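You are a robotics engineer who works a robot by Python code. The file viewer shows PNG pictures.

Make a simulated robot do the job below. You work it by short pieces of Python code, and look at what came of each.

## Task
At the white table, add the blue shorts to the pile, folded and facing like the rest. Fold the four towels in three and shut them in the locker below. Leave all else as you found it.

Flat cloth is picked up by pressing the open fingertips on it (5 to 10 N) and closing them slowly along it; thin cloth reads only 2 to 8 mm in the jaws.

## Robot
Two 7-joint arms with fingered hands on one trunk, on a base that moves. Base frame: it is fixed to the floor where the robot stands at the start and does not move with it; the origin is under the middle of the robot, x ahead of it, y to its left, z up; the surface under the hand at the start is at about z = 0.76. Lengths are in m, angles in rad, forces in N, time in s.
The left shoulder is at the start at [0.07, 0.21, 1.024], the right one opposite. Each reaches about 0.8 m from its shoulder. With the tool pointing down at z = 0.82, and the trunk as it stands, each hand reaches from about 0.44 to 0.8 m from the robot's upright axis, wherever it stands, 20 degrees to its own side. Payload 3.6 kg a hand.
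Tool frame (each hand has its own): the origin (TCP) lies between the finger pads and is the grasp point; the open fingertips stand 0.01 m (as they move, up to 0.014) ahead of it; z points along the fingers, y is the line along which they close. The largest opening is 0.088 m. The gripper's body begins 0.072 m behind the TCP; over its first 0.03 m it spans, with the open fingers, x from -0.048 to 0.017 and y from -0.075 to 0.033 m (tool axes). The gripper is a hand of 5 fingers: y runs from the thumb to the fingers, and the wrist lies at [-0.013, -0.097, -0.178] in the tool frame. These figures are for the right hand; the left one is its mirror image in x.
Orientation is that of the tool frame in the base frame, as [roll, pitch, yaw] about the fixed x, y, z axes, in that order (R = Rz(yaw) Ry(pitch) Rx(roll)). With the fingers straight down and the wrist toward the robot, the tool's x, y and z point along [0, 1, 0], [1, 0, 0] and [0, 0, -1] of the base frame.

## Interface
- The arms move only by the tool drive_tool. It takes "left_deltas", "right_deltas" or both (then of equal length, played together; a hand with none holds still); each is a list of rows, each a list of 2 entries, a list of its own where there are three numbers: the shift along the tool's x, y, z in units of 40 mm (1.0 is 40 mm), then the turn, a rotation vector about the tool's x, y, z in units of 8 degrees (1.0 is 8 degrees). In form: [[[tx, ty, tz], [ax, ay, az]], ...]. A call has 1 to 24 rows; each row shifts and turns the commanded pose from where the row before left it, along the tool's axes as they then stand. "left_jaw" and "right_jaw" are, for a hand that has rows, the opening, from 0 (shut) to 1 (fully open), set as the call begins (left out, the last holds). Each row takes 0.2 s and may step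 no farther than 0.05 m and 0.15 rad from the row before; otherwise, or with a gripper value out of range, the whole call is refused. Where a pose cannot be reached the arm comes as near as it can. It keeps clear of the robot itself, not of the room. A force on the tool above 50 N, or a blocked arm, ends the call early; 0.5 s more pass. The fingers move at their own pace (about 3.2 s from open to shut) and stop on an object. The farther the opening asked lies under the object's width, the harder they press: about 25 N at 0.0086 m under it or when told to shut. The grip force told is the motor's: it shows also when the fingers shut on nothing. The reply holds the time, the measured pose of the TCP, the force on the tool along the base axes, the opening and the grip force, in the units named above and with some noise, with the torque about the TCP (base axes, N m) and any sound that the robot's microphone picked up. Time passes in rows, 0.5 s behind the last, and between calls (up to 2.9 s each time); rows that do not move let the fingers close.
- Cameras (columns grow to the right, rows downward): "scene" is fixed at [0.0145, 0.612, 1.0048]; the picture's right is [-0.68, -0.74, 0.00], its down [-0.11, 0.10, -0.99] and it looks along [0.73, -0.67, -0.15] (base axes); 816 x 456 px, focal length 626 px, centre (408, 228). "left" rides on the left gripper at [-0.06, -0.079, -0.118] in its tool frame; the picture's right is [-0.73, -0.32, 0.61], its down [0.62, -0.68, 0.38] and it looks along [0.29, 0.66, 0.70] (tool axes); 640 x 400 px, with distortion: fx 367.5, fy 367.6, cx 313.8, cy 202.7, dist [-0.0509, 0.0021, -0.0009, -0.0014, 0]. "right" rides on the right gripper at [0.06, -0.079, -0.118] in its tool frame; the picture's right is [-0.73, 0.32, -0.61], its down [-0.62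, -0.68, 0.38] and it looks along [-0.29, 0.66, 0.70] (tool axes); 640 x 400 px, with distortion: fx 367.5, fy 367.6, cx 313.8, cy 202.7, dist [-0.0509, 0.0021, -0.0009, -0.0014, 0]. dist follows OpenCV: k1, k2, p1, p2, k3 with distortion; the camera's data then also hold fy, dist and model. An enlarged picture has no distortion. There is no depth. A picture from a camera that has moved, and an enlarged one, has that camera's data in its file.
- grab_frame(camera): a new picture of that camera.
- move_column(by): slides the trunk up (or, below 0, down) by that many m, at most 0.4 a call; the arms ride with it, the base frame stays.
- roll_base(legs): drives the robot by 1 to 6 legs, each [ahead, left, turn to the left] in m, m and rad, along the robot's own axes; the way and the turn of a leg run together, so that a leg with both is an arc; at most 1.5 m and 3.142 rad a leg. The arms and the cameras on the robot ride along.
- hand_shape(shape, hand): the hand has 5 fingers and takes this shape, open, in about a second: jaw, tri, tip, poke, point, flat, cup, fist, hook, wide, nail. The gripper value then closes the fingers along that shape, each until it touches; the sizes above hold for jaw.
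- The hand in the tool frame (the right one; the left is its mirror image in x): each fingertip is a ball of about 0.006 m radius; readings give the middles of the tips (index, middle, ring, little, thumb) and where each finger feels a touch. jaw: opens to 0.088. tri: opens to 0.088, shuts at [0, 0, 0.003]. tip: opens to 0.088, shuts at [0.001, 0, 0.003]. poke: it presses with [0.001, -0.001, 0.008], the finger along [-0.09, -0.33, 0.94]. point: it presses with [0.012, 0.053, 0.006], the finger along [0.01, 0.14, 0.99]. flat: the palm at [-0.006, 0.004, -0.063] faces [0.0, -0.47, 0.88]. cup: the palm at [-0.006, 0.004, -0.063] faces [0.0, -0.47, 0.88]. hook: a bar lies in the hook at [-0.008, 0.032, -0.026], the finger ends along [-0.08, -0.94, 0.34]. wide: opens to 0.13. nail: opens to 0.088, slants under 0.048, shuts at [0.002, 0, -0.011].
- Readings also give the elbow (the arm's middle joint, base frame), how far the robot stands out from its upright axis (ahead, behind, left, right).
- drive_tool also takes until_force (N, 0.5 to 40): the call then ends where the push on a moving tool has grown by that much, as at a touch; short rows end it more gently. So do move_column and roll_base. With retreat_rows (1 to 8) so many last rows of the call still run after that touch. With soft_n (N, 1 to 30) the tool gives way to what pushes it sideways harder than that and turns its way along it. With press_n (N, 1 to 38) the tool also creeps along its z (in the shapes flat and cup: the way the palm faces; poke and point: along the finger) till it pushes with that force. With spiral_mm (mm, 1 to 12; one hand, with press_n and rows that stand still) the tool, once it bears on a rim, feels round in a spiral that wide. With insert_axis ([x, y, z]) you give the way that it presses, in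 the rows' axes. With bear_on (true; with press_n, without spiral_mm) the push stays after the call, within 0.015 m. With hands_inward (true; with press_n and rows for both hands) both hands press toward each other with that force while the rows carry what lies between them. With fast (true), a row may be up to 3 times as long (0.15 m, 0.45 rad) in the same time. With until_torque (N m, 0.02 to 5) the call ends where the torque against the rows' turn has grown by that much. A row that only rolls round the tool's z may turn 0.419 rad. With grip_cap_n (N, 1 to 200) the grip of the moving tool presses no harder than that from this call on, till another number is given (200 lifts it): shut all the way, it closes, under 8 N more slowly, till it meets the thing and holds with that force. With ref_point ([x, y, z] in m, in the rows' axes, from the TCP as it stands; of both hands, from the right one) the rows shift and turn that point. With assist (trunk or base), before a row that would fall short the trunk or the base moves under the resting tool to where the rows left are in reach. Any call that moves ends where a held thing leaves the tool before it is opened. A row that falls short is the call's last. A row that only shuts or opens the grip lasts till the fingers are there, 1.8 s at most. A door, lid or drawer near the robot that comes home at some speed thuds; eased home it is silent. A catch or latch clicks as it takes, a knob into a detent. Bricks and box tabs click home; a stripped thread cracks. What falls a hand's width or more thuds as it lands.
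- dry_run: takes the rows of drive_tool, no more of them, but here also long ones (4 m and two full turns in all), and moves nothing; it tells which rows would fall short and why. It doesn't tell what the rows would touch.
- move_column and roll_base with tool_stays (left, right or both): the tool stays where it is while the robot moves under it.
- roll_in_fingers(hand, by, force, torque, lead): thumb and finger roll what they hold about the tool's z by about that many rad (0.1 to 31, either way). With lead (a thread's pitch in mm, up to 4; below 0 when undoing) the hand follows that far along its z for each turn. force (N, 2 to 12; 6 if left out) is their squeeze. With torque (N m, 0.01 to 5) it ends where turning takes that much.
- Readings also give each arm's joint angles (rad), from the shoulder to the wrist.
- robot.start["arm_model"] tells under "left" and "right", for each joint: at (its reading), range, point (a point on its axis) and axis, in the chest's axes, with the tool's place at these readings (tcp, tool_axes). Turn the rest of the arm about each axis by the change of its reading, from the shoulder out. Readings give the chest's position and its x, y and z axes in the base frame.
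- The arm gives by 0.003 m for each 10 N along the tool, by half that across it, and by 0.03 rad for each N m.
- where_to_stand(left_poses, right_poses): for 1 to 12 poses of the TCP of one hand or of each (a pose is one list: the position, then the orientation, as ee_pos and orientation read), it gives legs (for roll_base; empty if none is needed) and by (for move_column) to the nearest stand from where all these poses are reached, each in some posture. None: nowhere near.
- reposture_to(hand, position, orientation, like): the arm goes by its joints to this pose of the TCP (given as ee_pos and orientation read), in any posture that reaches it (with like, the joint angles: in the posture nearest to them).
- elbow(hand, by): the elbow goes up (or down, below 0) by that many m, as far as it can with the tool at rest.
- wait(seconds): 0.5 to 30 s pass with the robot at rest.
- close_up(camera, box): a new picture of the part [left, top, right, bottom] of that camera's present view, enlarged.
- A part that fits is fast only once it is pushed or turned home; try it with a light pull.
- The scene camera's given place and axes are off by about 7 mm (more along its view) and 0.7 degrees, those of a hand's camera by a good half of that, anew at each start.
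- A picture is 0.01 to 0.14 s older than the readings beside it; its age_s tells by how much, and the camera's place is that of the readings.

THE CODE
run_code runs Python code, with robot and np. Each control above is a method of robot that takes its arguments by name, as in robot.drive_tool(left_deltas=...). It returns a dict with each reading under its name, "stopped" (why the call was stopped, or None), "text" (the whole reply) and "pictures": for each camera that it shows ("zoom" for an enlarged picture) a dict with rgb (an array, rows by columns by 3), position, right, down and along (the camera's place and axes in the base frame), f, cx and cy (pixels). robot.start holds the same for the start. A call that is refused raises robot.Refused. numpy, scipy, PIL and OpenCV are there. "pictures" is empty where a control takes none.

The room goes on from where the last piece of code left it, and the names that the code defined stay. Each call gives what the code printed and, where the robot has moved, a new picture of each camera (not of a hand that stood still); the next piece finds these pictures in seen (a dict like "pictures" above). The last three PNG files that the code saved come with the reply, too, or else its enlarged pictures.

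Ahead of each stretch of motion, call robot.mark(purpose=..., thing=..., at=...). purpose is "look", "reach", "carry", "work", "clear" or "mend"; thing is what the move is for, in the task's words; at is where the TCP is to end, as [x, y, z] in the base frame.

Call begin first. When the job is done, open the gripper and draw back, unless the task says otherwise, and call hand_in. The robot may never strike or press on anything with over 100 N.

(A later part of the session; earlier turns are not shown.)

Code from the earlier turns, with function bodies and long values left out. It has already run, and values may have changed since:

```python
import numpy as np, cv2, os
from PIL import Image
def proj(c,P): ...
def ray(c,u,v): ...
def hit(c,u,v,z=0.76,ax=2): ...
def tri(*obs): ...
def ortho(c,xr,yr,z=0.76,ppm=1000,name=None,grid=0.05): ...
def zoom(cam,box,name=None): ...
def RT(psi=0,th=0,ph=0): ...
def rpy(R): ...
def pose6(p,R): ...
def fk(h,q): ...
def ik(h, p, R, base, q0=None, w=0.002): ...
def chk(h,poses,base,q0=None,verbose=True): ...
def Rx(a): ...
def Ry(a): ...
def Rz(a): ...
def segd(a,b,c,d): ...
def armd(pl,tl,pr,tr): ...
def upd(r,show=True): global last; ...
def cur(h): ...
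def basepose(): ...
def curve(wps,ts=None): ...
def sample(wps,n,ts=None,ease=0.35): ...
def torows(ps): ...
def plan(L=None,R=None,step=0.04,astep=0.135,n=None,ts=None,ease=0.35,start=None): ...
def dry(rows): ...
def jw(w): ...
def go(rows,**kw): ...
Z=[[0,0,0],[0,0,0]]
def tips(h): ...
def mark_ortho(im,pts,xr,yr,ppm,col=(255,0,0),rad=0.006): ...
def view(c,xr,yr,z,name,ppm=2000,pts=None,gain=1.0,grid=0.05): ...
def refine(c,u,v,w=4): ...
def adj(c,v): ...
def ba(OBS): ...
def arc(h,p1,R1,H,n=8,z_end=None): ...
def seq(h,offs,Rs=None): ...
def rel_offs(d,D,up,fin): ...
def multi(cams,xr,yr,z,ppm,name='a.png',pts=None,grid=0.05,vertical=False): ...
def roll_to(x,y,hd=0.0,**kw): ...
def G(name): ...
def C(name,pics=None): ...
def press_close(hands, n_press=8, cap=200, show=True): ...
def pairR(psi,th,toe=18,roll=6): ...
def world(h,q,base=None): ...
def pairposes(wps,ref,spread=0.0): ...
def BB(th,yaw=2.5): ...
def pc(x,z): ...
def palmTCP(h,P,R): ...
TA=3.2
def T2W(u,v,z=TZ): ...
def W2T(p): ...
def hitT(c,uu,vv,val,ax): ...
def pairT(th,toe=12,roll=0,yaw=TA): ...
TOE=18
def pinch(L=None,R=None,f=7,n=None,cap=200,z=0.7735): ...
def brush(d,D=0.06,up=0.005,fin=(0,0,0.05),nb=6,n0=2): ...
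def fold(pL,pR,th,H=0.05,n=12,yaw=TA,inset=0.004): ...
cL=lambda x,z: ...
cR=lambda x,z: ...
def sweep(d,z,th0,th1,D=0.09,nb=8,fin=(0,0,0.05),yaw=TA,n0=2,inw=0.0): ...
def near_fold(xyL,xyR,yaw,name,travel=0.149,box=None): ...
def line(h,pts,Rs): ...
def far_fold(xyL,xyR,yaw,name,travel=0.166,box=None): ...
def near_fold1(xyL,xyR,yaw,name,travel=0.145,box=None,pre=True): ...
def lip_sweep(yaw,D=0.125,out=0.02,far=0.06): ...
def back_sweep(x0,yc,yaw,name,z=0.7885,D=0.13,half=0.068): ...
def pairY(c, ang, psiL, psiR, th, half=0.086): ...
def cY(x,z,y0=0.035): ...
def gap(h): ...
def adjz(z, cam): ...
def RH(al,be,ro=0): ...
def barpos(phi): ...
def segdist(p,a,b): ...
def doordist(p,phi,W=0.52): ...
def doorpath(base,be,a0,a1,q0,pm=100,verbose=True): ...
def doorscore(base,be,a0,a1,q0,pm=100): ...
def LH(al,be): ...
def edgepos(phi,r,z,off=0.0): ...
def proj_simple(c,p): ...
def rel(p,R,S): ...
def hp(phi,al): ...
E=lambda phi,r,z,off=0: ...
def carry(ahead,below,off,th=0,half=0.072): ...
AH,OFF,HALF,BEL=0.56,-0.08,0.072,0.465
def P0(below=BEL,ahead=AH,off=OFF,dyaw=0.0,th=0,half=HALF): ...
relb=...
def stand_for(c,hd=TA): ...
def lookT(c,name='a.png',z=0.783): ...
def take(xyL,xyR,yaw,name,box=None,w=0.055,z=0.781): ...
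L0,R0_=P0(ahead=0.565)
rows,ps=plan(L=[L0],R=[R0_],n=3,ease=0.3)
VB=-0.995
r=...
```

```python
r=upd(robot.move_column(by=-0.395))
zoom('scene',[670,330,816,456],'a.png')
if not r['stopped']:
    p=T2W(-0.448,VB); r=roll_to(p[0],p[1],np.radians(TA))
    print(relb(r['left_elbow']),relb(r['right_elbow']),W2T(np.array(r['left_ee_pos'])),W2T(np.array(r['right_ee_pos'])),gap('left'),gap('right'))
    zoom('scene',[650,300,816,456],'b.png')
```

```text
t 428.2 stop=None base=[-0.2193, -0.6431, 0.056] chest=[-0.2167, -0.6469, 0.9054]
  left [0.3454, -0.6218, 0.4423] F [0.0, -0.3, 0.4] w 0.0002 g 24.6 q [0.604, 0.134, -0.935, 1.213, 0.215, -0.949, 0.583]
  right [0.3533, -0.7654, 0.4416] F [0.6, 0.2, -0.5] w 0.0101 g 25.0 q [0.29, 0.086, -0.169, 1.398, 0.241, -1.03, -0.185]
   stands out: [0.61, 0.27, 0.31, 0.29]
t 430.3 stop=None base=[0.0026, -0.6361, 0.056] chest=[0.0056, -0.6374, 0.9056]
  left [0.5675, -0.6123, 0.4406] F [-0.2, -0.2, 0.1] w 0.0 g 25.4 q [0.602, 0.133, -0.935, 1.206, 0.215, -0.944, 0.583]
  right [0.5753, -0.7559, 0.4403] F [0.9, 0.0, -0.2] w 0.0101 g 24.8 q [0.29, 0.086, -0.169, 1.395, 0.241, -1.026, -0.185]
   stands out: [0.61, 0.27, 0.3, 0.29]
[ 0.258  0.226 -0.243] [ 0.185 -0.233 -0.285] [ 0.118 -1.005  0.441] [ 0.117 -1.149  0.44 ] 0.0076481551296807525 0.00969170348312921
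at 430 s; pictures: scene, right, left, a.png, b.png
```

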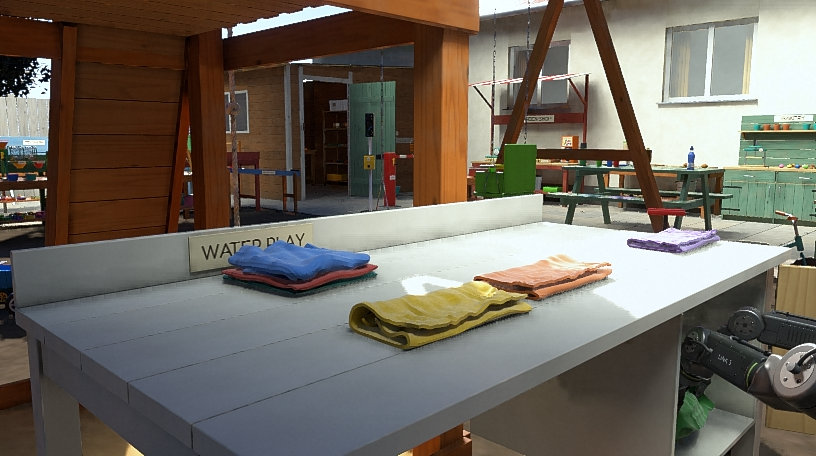

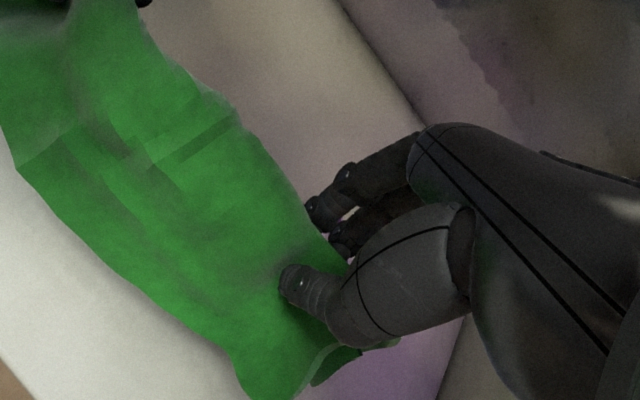

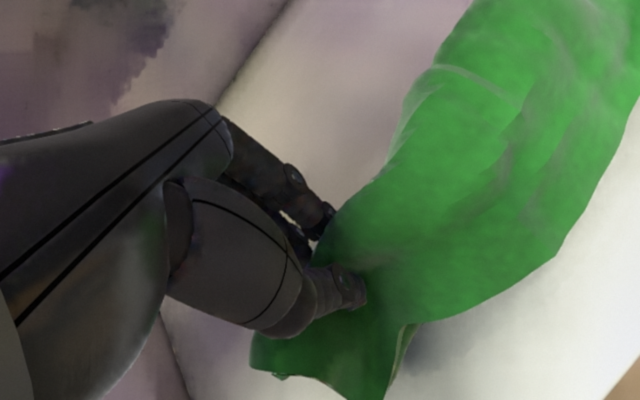

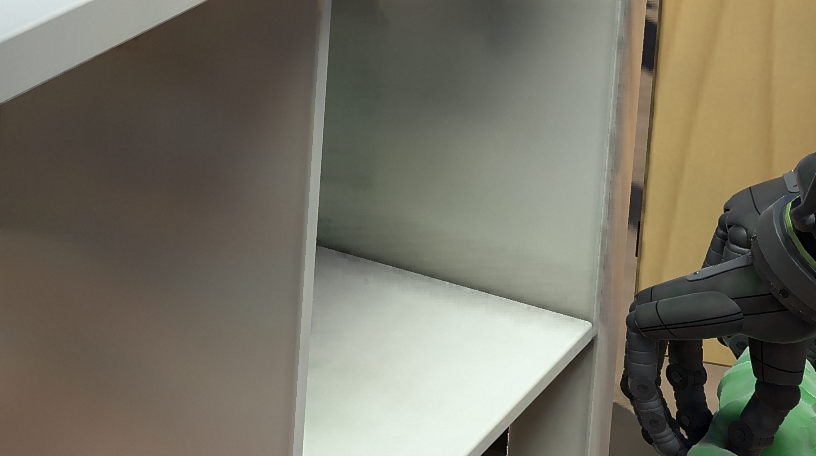

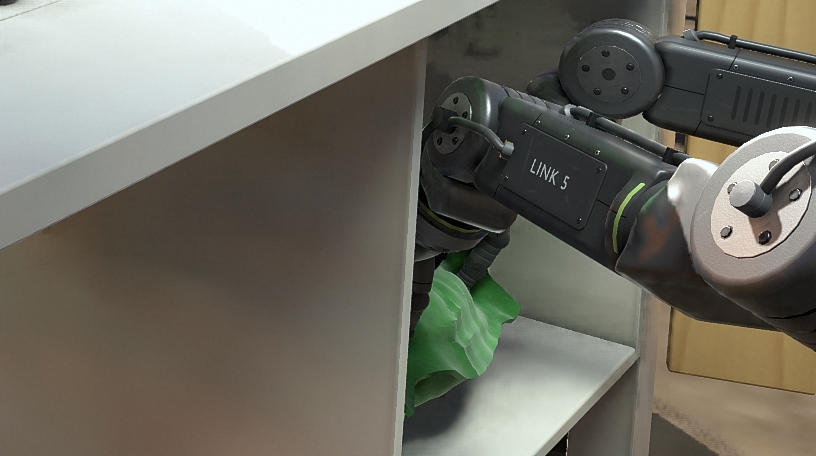

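```python
AX=Rz(TA)@np.array([1,0,0.]); LAT=Rz(TA)@np.array([0,1.,0])
r=upd(robot.move_column(by=-0.03))
pl,Rl=cur('left'); pr,Rr=cur('right'); z0=pl[2]
offs=[(0.004,0.403),(0.012,0.396),(0.020,0.389),(0.024,0.383),(0.024,0.377)]
rows={h+'_deltas':seq(h,[AX*a+[0,0,z-cur(h)[0][2]] for a,z in offs]) for h in ('left','right')}
d=dry(rows)
if 'every row is in reach' in d['text']:
    r=go(rows); zoom('scene',[660,360,780,456],'a.png')
```

```text
t 431.5 stop=None base=[0.0029, -0.6361, 0.056] chest=[0.0055, -0.6374, 0.8759]
  left [0.5681, -0.612, 0.4112] F [0.2, -0.4, 0.6] w 0.0 g 25.1 q [0.604, 0.133, -0.935, 1.204, 0.215, -0.944, 0.581]
  right [0.5756, -0.7559, 0.4106] F [0.5, 0.2, -0.1] w 0.0101 g 25.0 q [0.29, 0.084, -0.168, 1.393, 0.241, -1.026, -0.187]
   stands out: [0.61, 0.27, 0.3, 0.29]
dry 5 every row is in reach
left fingertips at the last pose, as now bent (base frame): [[0.596, -0.619, 0.373], [0.6, -0.602, 0.373], [0.599, -0.59, 0.376], [0.601, -0.577, 0.387], [0.579, -0.61, 0.374]]
right fingertips at the last pose, as now bent (base frame): [[0.61, -0.741, 0.373], [0.615, -0.758, 0.373], [0.616, -0.773, 0.377], [0.618, -0.785, 0.387], [0.593, -0.753, 0.377]]
t 433.0 stop=None base=[0.0027, -0.6361, 0.056] chest=[0.0019, -0.6373, 0.8759]
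  left [0.5918, -0.6116, 0.3843] F [-3.3, 0.2, 18.1] w 0.0002 g 25.1 q [0.668, 0.042, -0.937, 0.918, 0.253, -0.775, 0.522]
  right [0.5996, -0.7539, 0.3832] F [-2.2, -0.2, 12.2] w 0.0099 g 25.2 q [0.417, 0.161, -0.337, 1.143, 0.337, -0.852, -0.103]
   left joints allow a turn about the tool's z of: [0.698, -0.698] | right joints allow a turn about the tool's z of: [1.571, -0.873] | stands out: [0.64, 0.27, 0.28, 0.31]
at 433 s; pictures: scene, right, left, a.png
```

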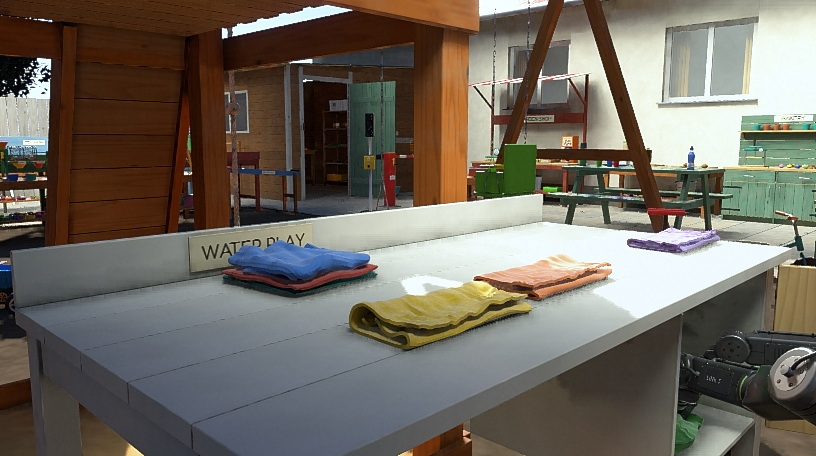

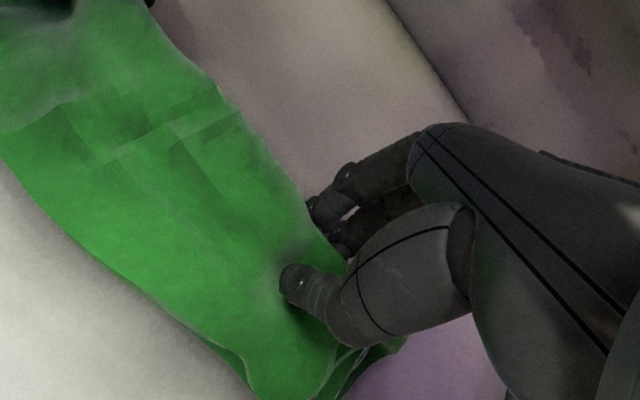

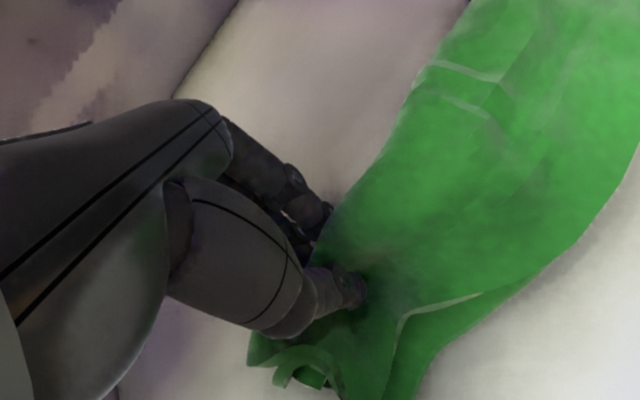

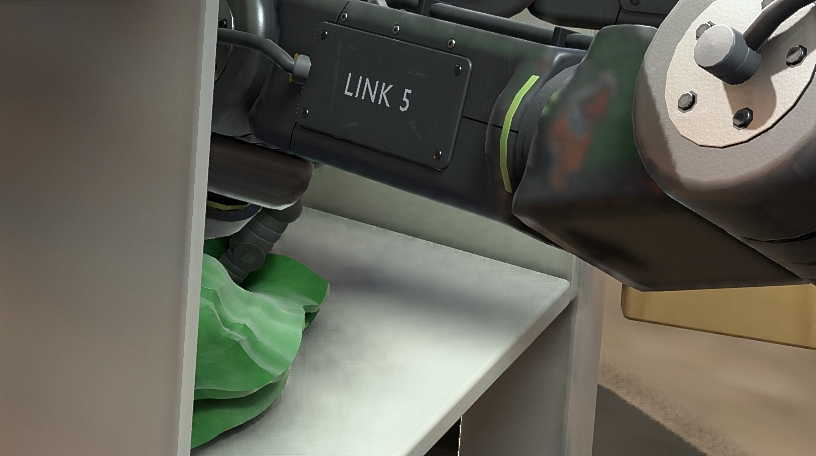

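```python
robot.mark(purpose='clear',thing='green towel',at=[0.58,-0.755,0.44])
rows={h+'_deltas':[[[0,0,-0.11 if h=='left' else -0.08],[0,0,0]]]+[Z]*9 for h in ('left','right')}
r=go(rows,left_jaw=jw(0.06),right_jaw=jw(0.06),press_n=3)
zoom('scene',[660,360,780,456],'a.png')
```

```text
t 435.6 stop=None base=[0.0028, -0.6361, 0.056] chest=[0.0052, -0.6375, 0.8755]
  left [0.5915, -0.6109, 0.3799] F [-0.1, 0.5, 1.7] w 0.0582 g 0.1 q [0.663, 0.044, -0.937, 0.923, 0.244, -0.775, 0.527]
  right [0.5993, -0.7541, 0.3785] F [0.7, -0.3, 2.6] w 0.0613 g 0.1 q [0.412, 0.161, -0.337, 1.143, 0.333, -0.85, -0.103]
   left_mean force: [0.16, -0.11, 2.46] | right_mean force: [0.11, 0.08, 1.87] | left joints allow a turn about the tool's z of: [0.698, -0.873] | right joints allow a turn about the tool's z of: [1.571, -0.873] | stands out: [0.65, 0.27, 0.28, 0.31]
at 436 s; pictures: scene, right, left, a.png
```

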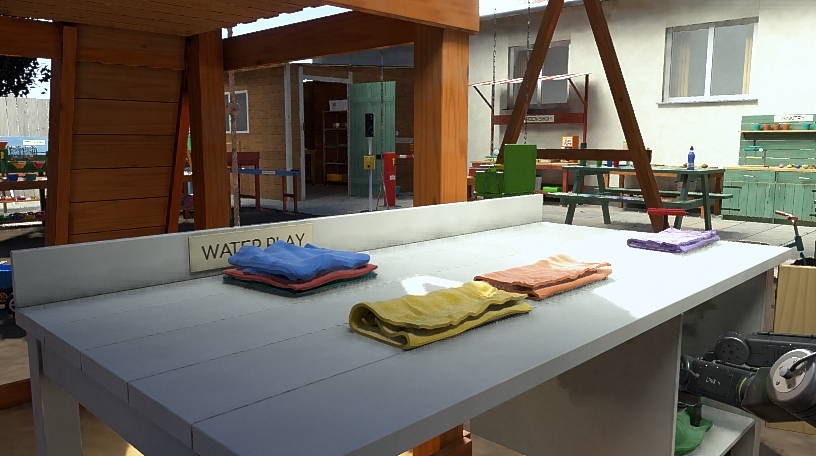

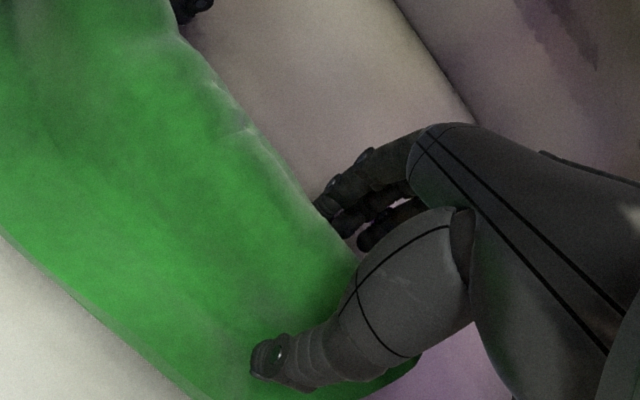

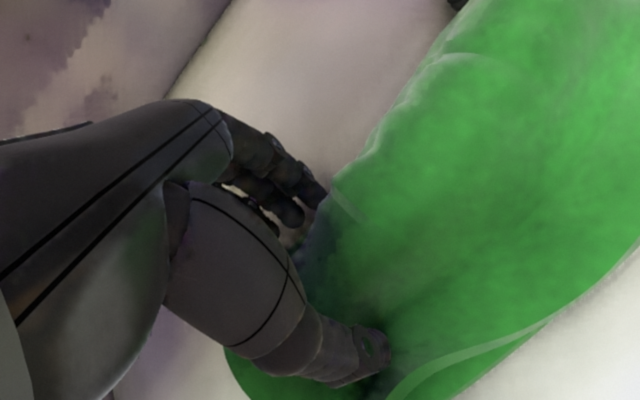

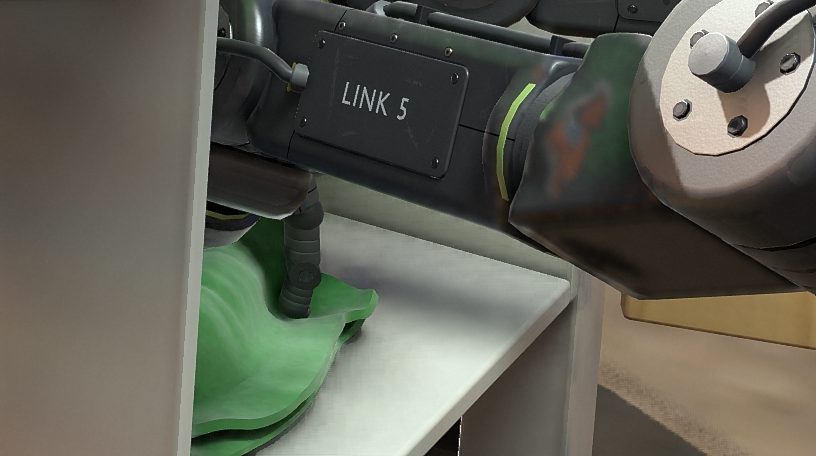

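```python
pl,Rl=cur('left'); pr,Rr=cur('right')
rows,ps=plan(L=[(pl+[0,0,0.025],Rl),(pl+[0,0,0.06]-AX*0.015,Rl)],R=[(pr+[0,0,0.025],Rr),(pr+[0,0,0.06]-AX*0.015,Rr)],n=5,ease=0.3)
r=go(rows)
zoom('scene',[660,360,780,456],'a.png')
cl=G('left'); cr=G('right')
def bright(c,g=0.6):
    c=dict(c); c['rgb']=(255*(c['rgb']/255.)**g).astype(np.uint8); return c
multi([bright(cl),bright(cr)],(0.48,0.72),(-0.86,-0.50),0.38,2100,'b.png',pts=np.vstack([tips('left'),tips('right')]))
```

```text
t 437.2 stop=None base=[0.0028, -0.6361, 0.056] chest=[0.0054, -0.6375, 0.8755]
  left [0.5764, -0.6118, 0.4395] F [0.3, -0.1, -0.2] w 0.0592 g 0.1 q [0.634, 0.141, -0.915, 1.26, 0.244, -1.018, 0.562]
  right [0.5839, -0.7557, 0.4381] F [0.4, 0.4, -0.5] w 0.0573 g 0.1 q [0.37, 0.255, -0.38, 1.443, 0.344, -1.052, 0.026]
   left joints allow a turn about the tool's z of: [1.222, -0.873] | right joints allow a turn about the tool's z of: [1.222, -1.396] | stands out: [0.64, 0.27, 0.31, 0.34]
at 437 s; pictures: scene, right, left, a.png, b.png
```

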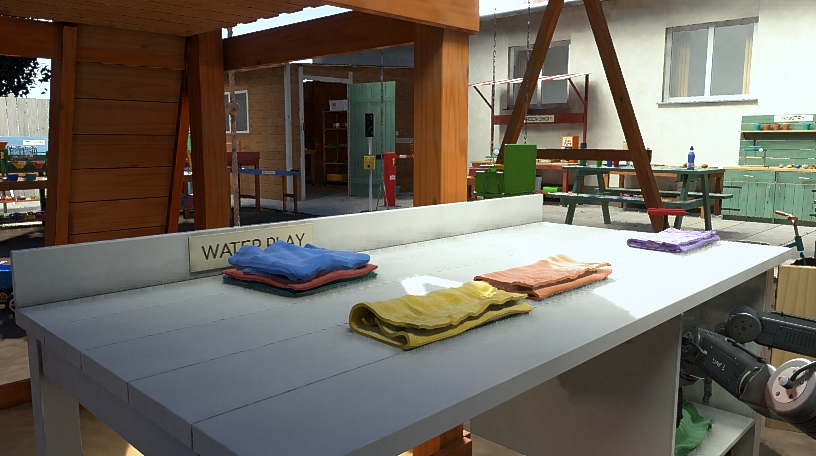

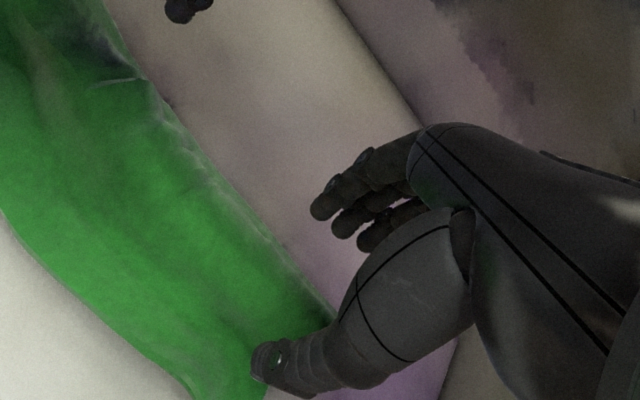

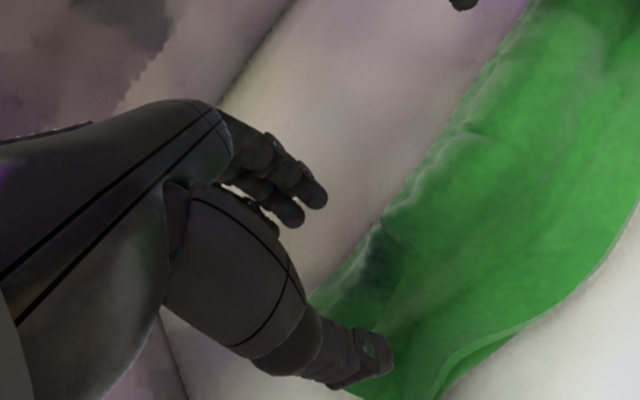

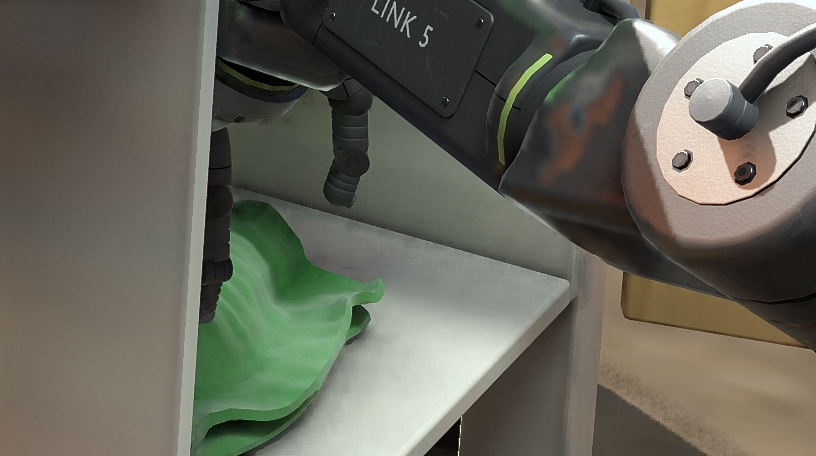

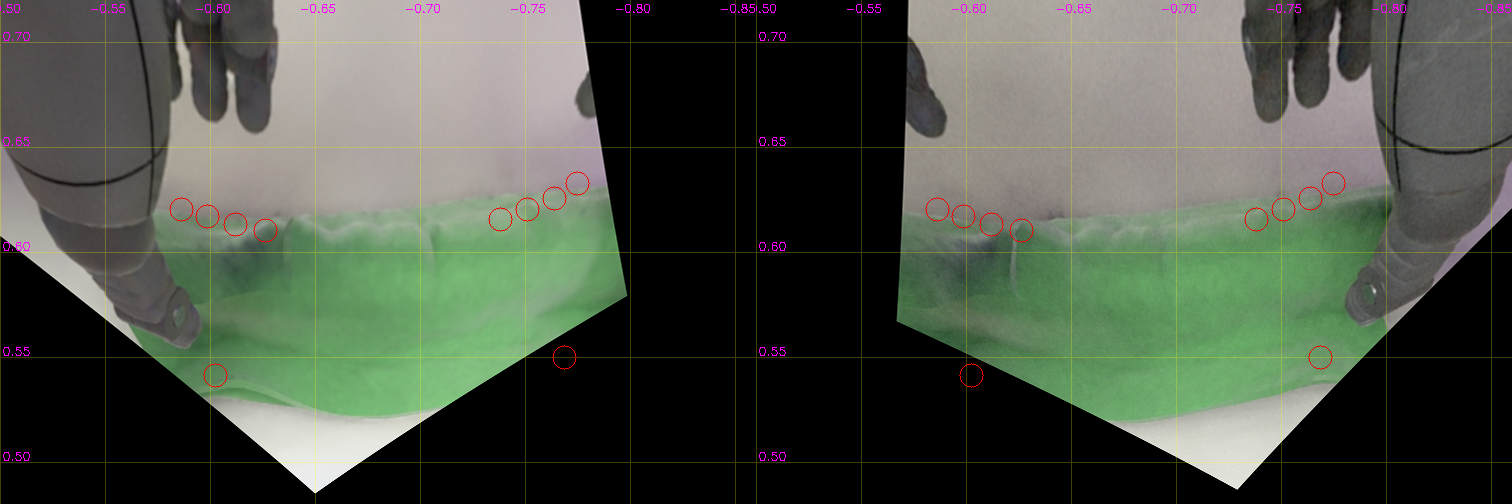

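```python
pl,Rl=cur('left'); pr,Rr=cur('right')
def uvz(u,v,z): return T2W(u,v,z)
vl,vr=W2T(pl)[1],W2T(pr)[1]; print(W2T(pl),W2T(pr))
prof=[(0.130,0.439),(0.134,0.438),(0.138,0.436),(0.141,0.433),(0.143,0.428),(0.144,0.421),(0.144,0.413),(0.141,0.406),(0.135,0.400),(0.128,0.395),(0.121,0.391),(0.114,0.388),(0.108,0.386)]
rows={'left_deltas':line('left',[uvz(u,vl,z) for u,z in prof],[Rl]*len(prof)),'right_deltas':line('right',[uvz(u+0.002,vr,z) for u,z in prof],[Rr]*len(prof))}
d=dry(rows)
if 'every row is in reach' in d['text']:
    robot.mark(purpose='mend',thing='green towel',at=list(map(float,uvz(0.11,vr,0.386))))
    r=go(rows,left_jaw=jw(0.013),right_jaw=jw(0.013))
    zoom('scene',[660,360,780,456],'a.png')
    cl=G('left'); cr=G('right')
    multi([bright(cl),bright(cr)],(0.46,0.70),(-0.86,-0.50),0.38,2100,'b.png',pts=np.vstack([tips('left'),tips('right')]))
```

```text
[ 0.126 -1.005  0.44 ] [ 0.126 -1.15   0.438]
dry 13 every row is in reach
left fingertips at the last pose, as now bent (base frame): [[0.591, -0.627, 0.383], [0.595, -0.614, 0.383], [0.598, -0.6, 0.386], [0.601, -0.589, 0.397], [0.522, -0.604, 0.384]]
right fingertips at the last pose, as now bent (base frame): [[0.6, -0.739, 0.383], [0.605, -0.752, 0.383], [0.61, -0.765, 0.386], [0.617, -0.777, 0.397], [0.535, -0.769, 0.384]]
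t 440.3 stop=None base=[0.0028, -0.6361, 0.056] chest=[0.0052, -0.6375, 0.8755]
  left [0.5577, -0.6126, 0.3862] F [1.0, -0.2, 1.1] w 0.0137 g 0.1 q [0.56, 0.115, -0.927, 1.159, 0.169, -0.887, 0.585]
  right [0.5688, -0.7558, 0.3864] F [1.2, 0.0, 1.2] w 0.0139 g 0.0 q [0.314, 0.236, -0.393, 1.339, 0.326, -0.902, 0.003]
   left joints allow a turn about the tool's z of: [1.222, -0.873] | right joints allow a turn about the tool's z of: [1.047, -1.396] | stands out: [0.61, 0.27, 0.3, 0.34]
at 440 s; pictures: scene, right, left, a.png, b.png
```

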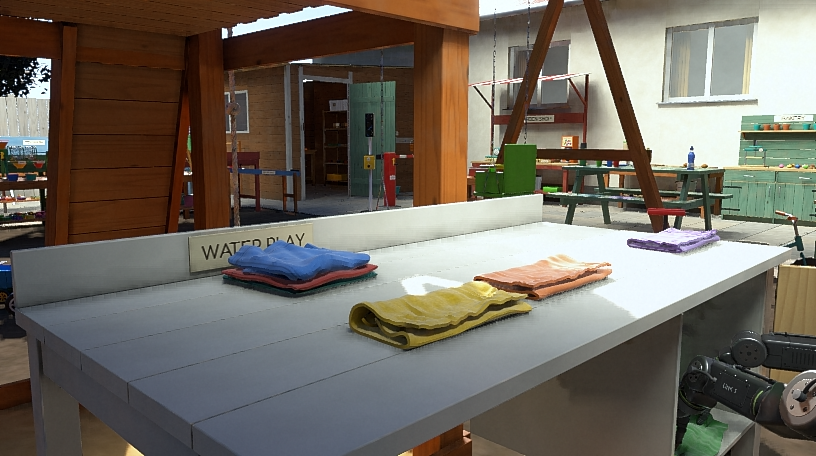

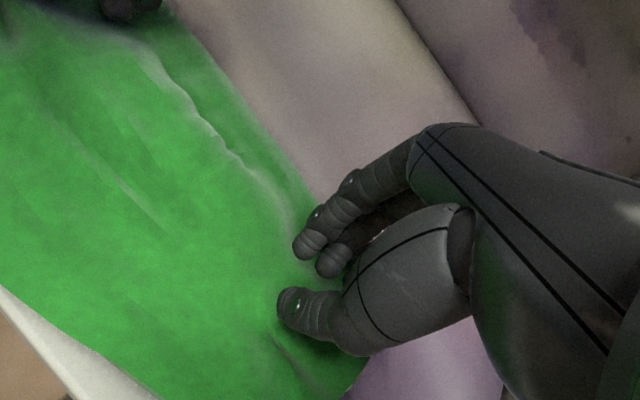

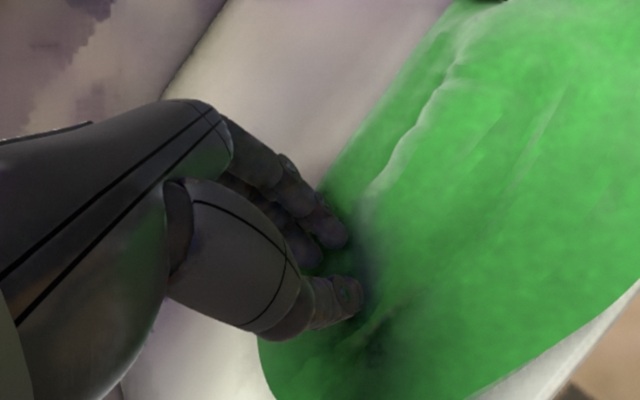

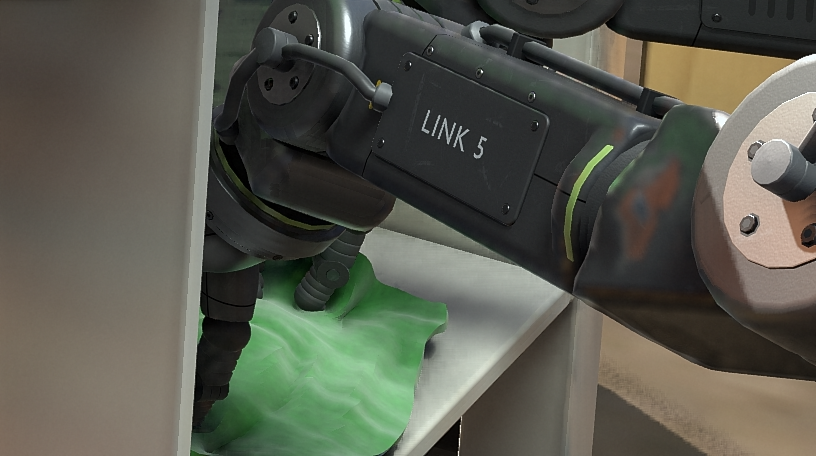

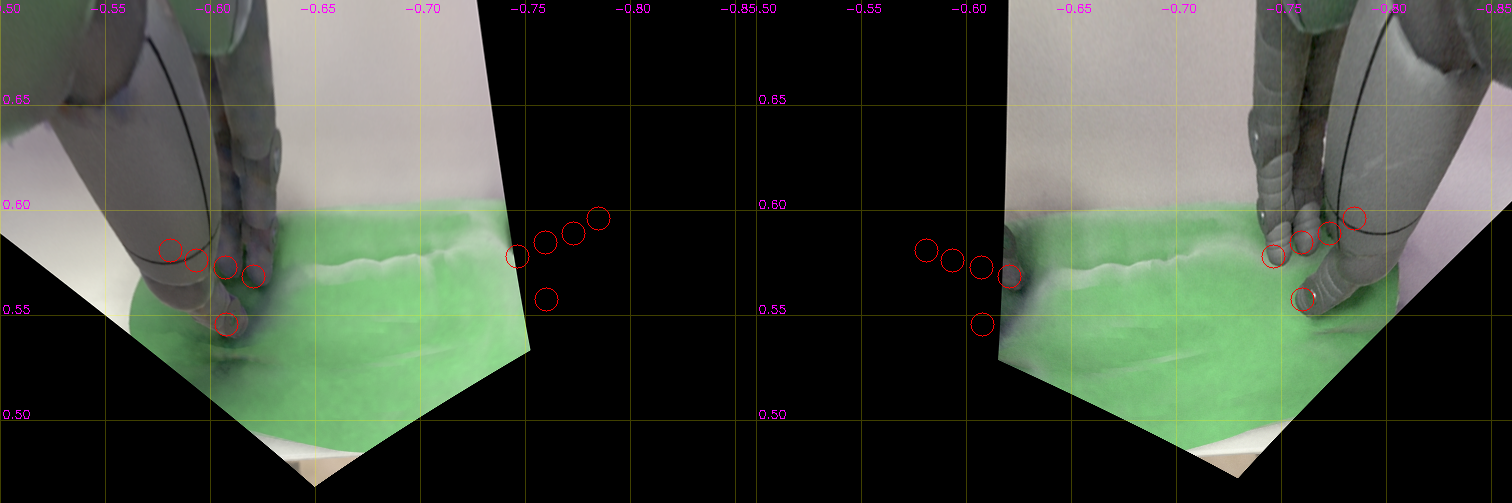

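```python
rows={h+'_deltas':seq(h,[[0,0,-0.004],[0,0,-0.005]]+[AX*0.052*k/7+[0,0,-0.005] for k in range(1,8)]) for h in ('left','right')}
d=dry(rows)
if 'every row is in reach' in d['text']:
    robot.mark(purpose='mend',thing='green towel',at=list(map(float,uvz(0.162,vr,0.38))))
    r=go(rows,press_n=3.5)
    pl,Rl=cur('left'); pr,Rr=cur('right')
    L0,R0_=P0(ahead=0.565,below=0.44)
    rows,ps=plan(L=[(pl+[0,0,0.022],Rl),(pl+[0,0,0.045]-AX*0.015,Rl),L0],R=[(pr+[0,0,0.022],Rr),(pr+[0,0,0.045]-AX*0.015,Rr),R0_],n=6,ease=0.3)
    robot.mark(purpose='clear',thing='green towel',at=list(map(float,R0_[0])))
    r=go(rows,left_jaw=jw(0.055),right_jaw=jw(0.055))
    zoom('scene',[660,360,780,456],'a.png')
    cl=G('left'); cr=G('right')
    multi([bright(cl),bright(cr)],(0.46,0.70),(-0.86,-0.50),0.38,2100,'b.png')
    print(relb(r['left_elbow']),relb(r['right_elbow']))
```

```text
dry 9 every row is in reach
left fingertips at the last pose, as now bent (base frame): [[0.621, -0.619, 0.377], [0.625, -0.605, 0.378], [0.628, -0.591, 0.38], [0.632, -0.579, 0.391], [0.597, -0.606, 0.378]]
right fingertips at the last pose, as now bent (base frame): [[0.63, -0.745, 0.378], [0.636, -0.758, 0.378], [0.641, -0.771, 0.381], [0.648, -0.782, 0.391], [0.609, -0.759, 0.379]]
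t 442.9 stop=None base=[0.0028, -0.6361, 0.056] chest=[0.005, -0.6375, 0.8755]
  left [0.6098, -0.6096, 0.3822] F [-1.3, -0.3, 2.9] w 0.0141 g 0.1 q [0.714, -0.009, -0.904, 0.789, 0.279, -0.726, 0.459]
  right [0.62, -0.7537, 0.3817] F [-1.1, -0.2, 1.8] w 0.0124 g 0.0 q [0.503, 0.175, -0.407, 1.03, 0.389, -0.805, -0.086]
   left joints allow a turn about the tool's z of: [0.349, -0.698] | right joints allow a turn about the tool's z of: [1.396, -0.698] | stands out: [0.66, 0.27, 0.28, 0.32]
t 445.0 stop=None base=[0.0028, -0.6361, 0.056] chest=[0.0054, -0.6376, 0.8756]
  left [0.5675, -0.6123, 0.4356] F [0.3, -0.1, 0.1] w 0.0563 g 0.1 q [0.597, 0.141, -0.894, 1.292, 0.216, -1.028, 0.555]
  right [0.5758, -0.7562, 0.4349] F [0.3, 0.2, -0.5] w 0.055 g 0.1 q [0.365, 0.309, -0.445, 1.47, 0.372, -1.031, 0.086]
   left joints allow a turn about the tool's z of: [1.396, -0.873] | right joints allow a turn about the tool's z of: [1.047, -1.571] | stands out: [0.63, 0.27, 0.31, 0.36]
[ 0.258  0.229 -0.244] [ 0.2   -0.294 -0.267]
at 445 s; pictures: scene, right, left, a.png, b.png
```

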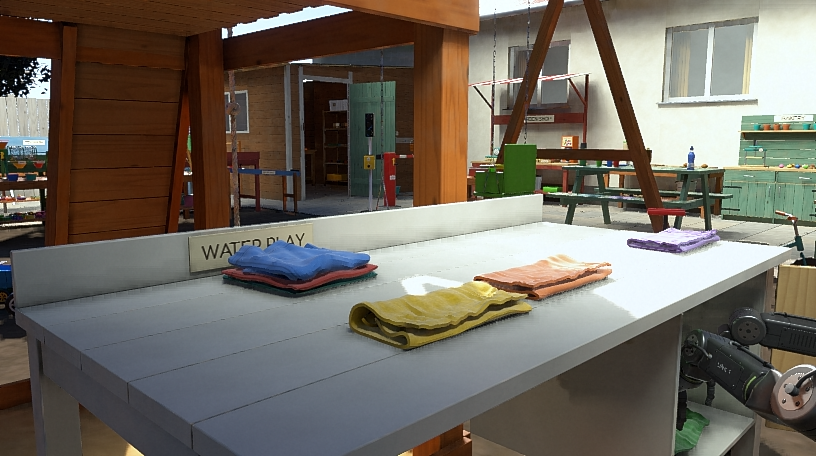

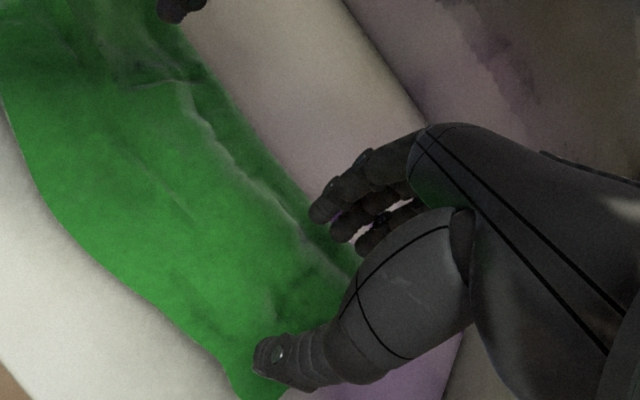

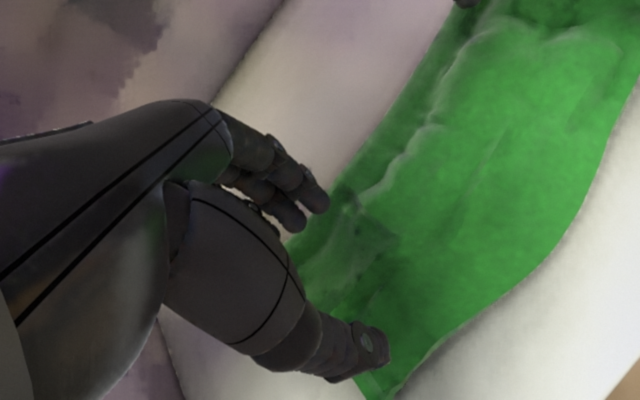

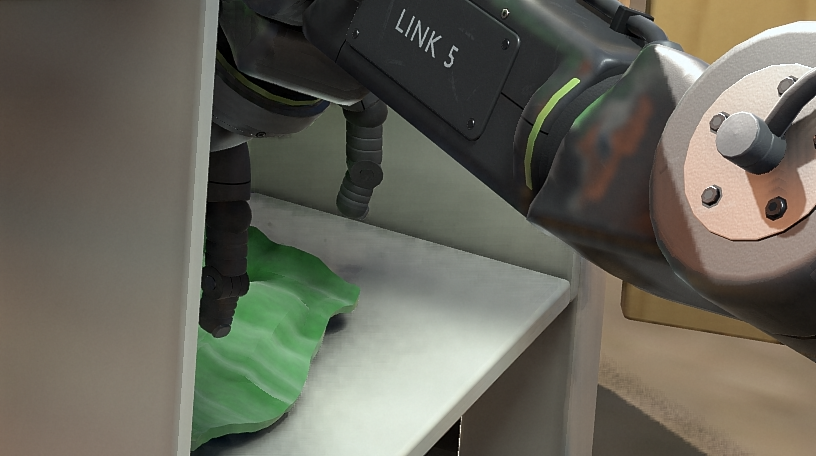

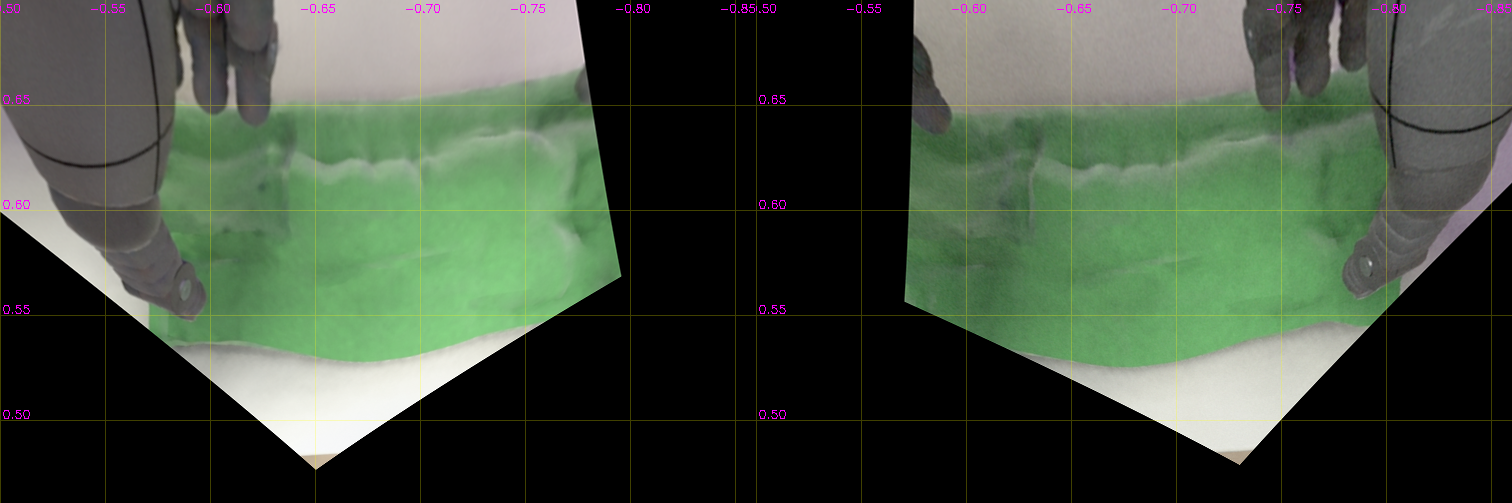

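```python
AH=0.565
def goto_towel(c,name):
    robot.mark(purpose='reach',thing=name,at=[c[0],c[1]-0.072,0.835])
    p=T2W(-0.668,VB); r=roll_to(p[0],p[1],np.radians(TA))
    if r['stopped']: return r
    global clL,crL
    clL=G('left'); crL=G('right')
    um=max(W2T(t)[0] for h in ('left','right') for t in tips(h)); print('tips u',um)
    if um>-0.04: print('too near'); return None
    r=upd(robot.move_column(by=min(0.4,0.836-r['left_ee_pos'][2])))
    if r['stopped'] or r['left_ee_pos'][2]<0.828: return r
    r=roll_to(*stand_for(c))
    return r
r=goto_towel((0.672,-0.85),'purple towel')
cl,cr=lookT((0.672,-0.85)); zoom('scene',[600,205,740,285],'b.png')
Image.fromarray(np.hstack([bright(clL)['rgb'],bright(crL)['rgb']])).save('c.png')
```

```text
t 447.0 stop=None base=[-0.2164, -0.6453, 0.056] chest=[-0.2159, -0.6466, 0.8756]
  left [0.3459, -0.622, 0.4357] F [0.0, -0.1, -0.1] w 0.0563 g 0.1 q [0.597, 0.14, -0.894, 1.293, 0.215, -1.03, 0.557]
  right [0.3547, -0.7651, 0.435] F [0.7, -0.1, 0.5] w 0.055 g 0.0 q [0.367, 0.311, -0.447, 1.47, 0.375, -1.031, 0.082]
   stands out: [0.63, 0.27, 0.31, 0.36]
tips u -0.05757662517851245
t 452.3 stop=None base=[-0.2167, -0.6453, 0.056] chest=[-0.2147, -0.6467, 1.276]
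  left [0.346, -0.622, 0.8343] F [0.2, 0.1, 0.1] w 0.0563 g 0.1 q [0.593, 0.14, -0.894, 1.292, 0.211, -1.026, 0.557]
  right [0.355, -0.7653, 0.8343] F [-0.2, 0.2, 0.0] w 0.055 g 0.0 q [0.363, 0.311, -0.447, 1.47, 0.375, -1.03, 0.082]
   stands out: [0.63, 0.27, 0.31, 0.36]
t 455.2 stop=None base=[0.1038, -0.8037, 0.047] chest=[0.1068, -0.8038, 1.2759]
  left [0.6676, -0.7798, 0.8349] F [-0.7, 0.3, 0.0] w 0.0563 g 0.2 q [0.593, 0.14, -0.892, 1.293, 0.213, -1.03, 0.557]
  right [0.6761, -0.9228, 0.8345] F [0.5, -0.4, 0.0] w 0.055 g 0.0 q [0.365, 0.311, -0.445, 1.471, 0.375, -1.031, 0.082]
   stands out: [0.63, 0.27, 0.31, 0.36]
at 455 s; pictures: scene, right, left, a.png, b.png, c.png
```

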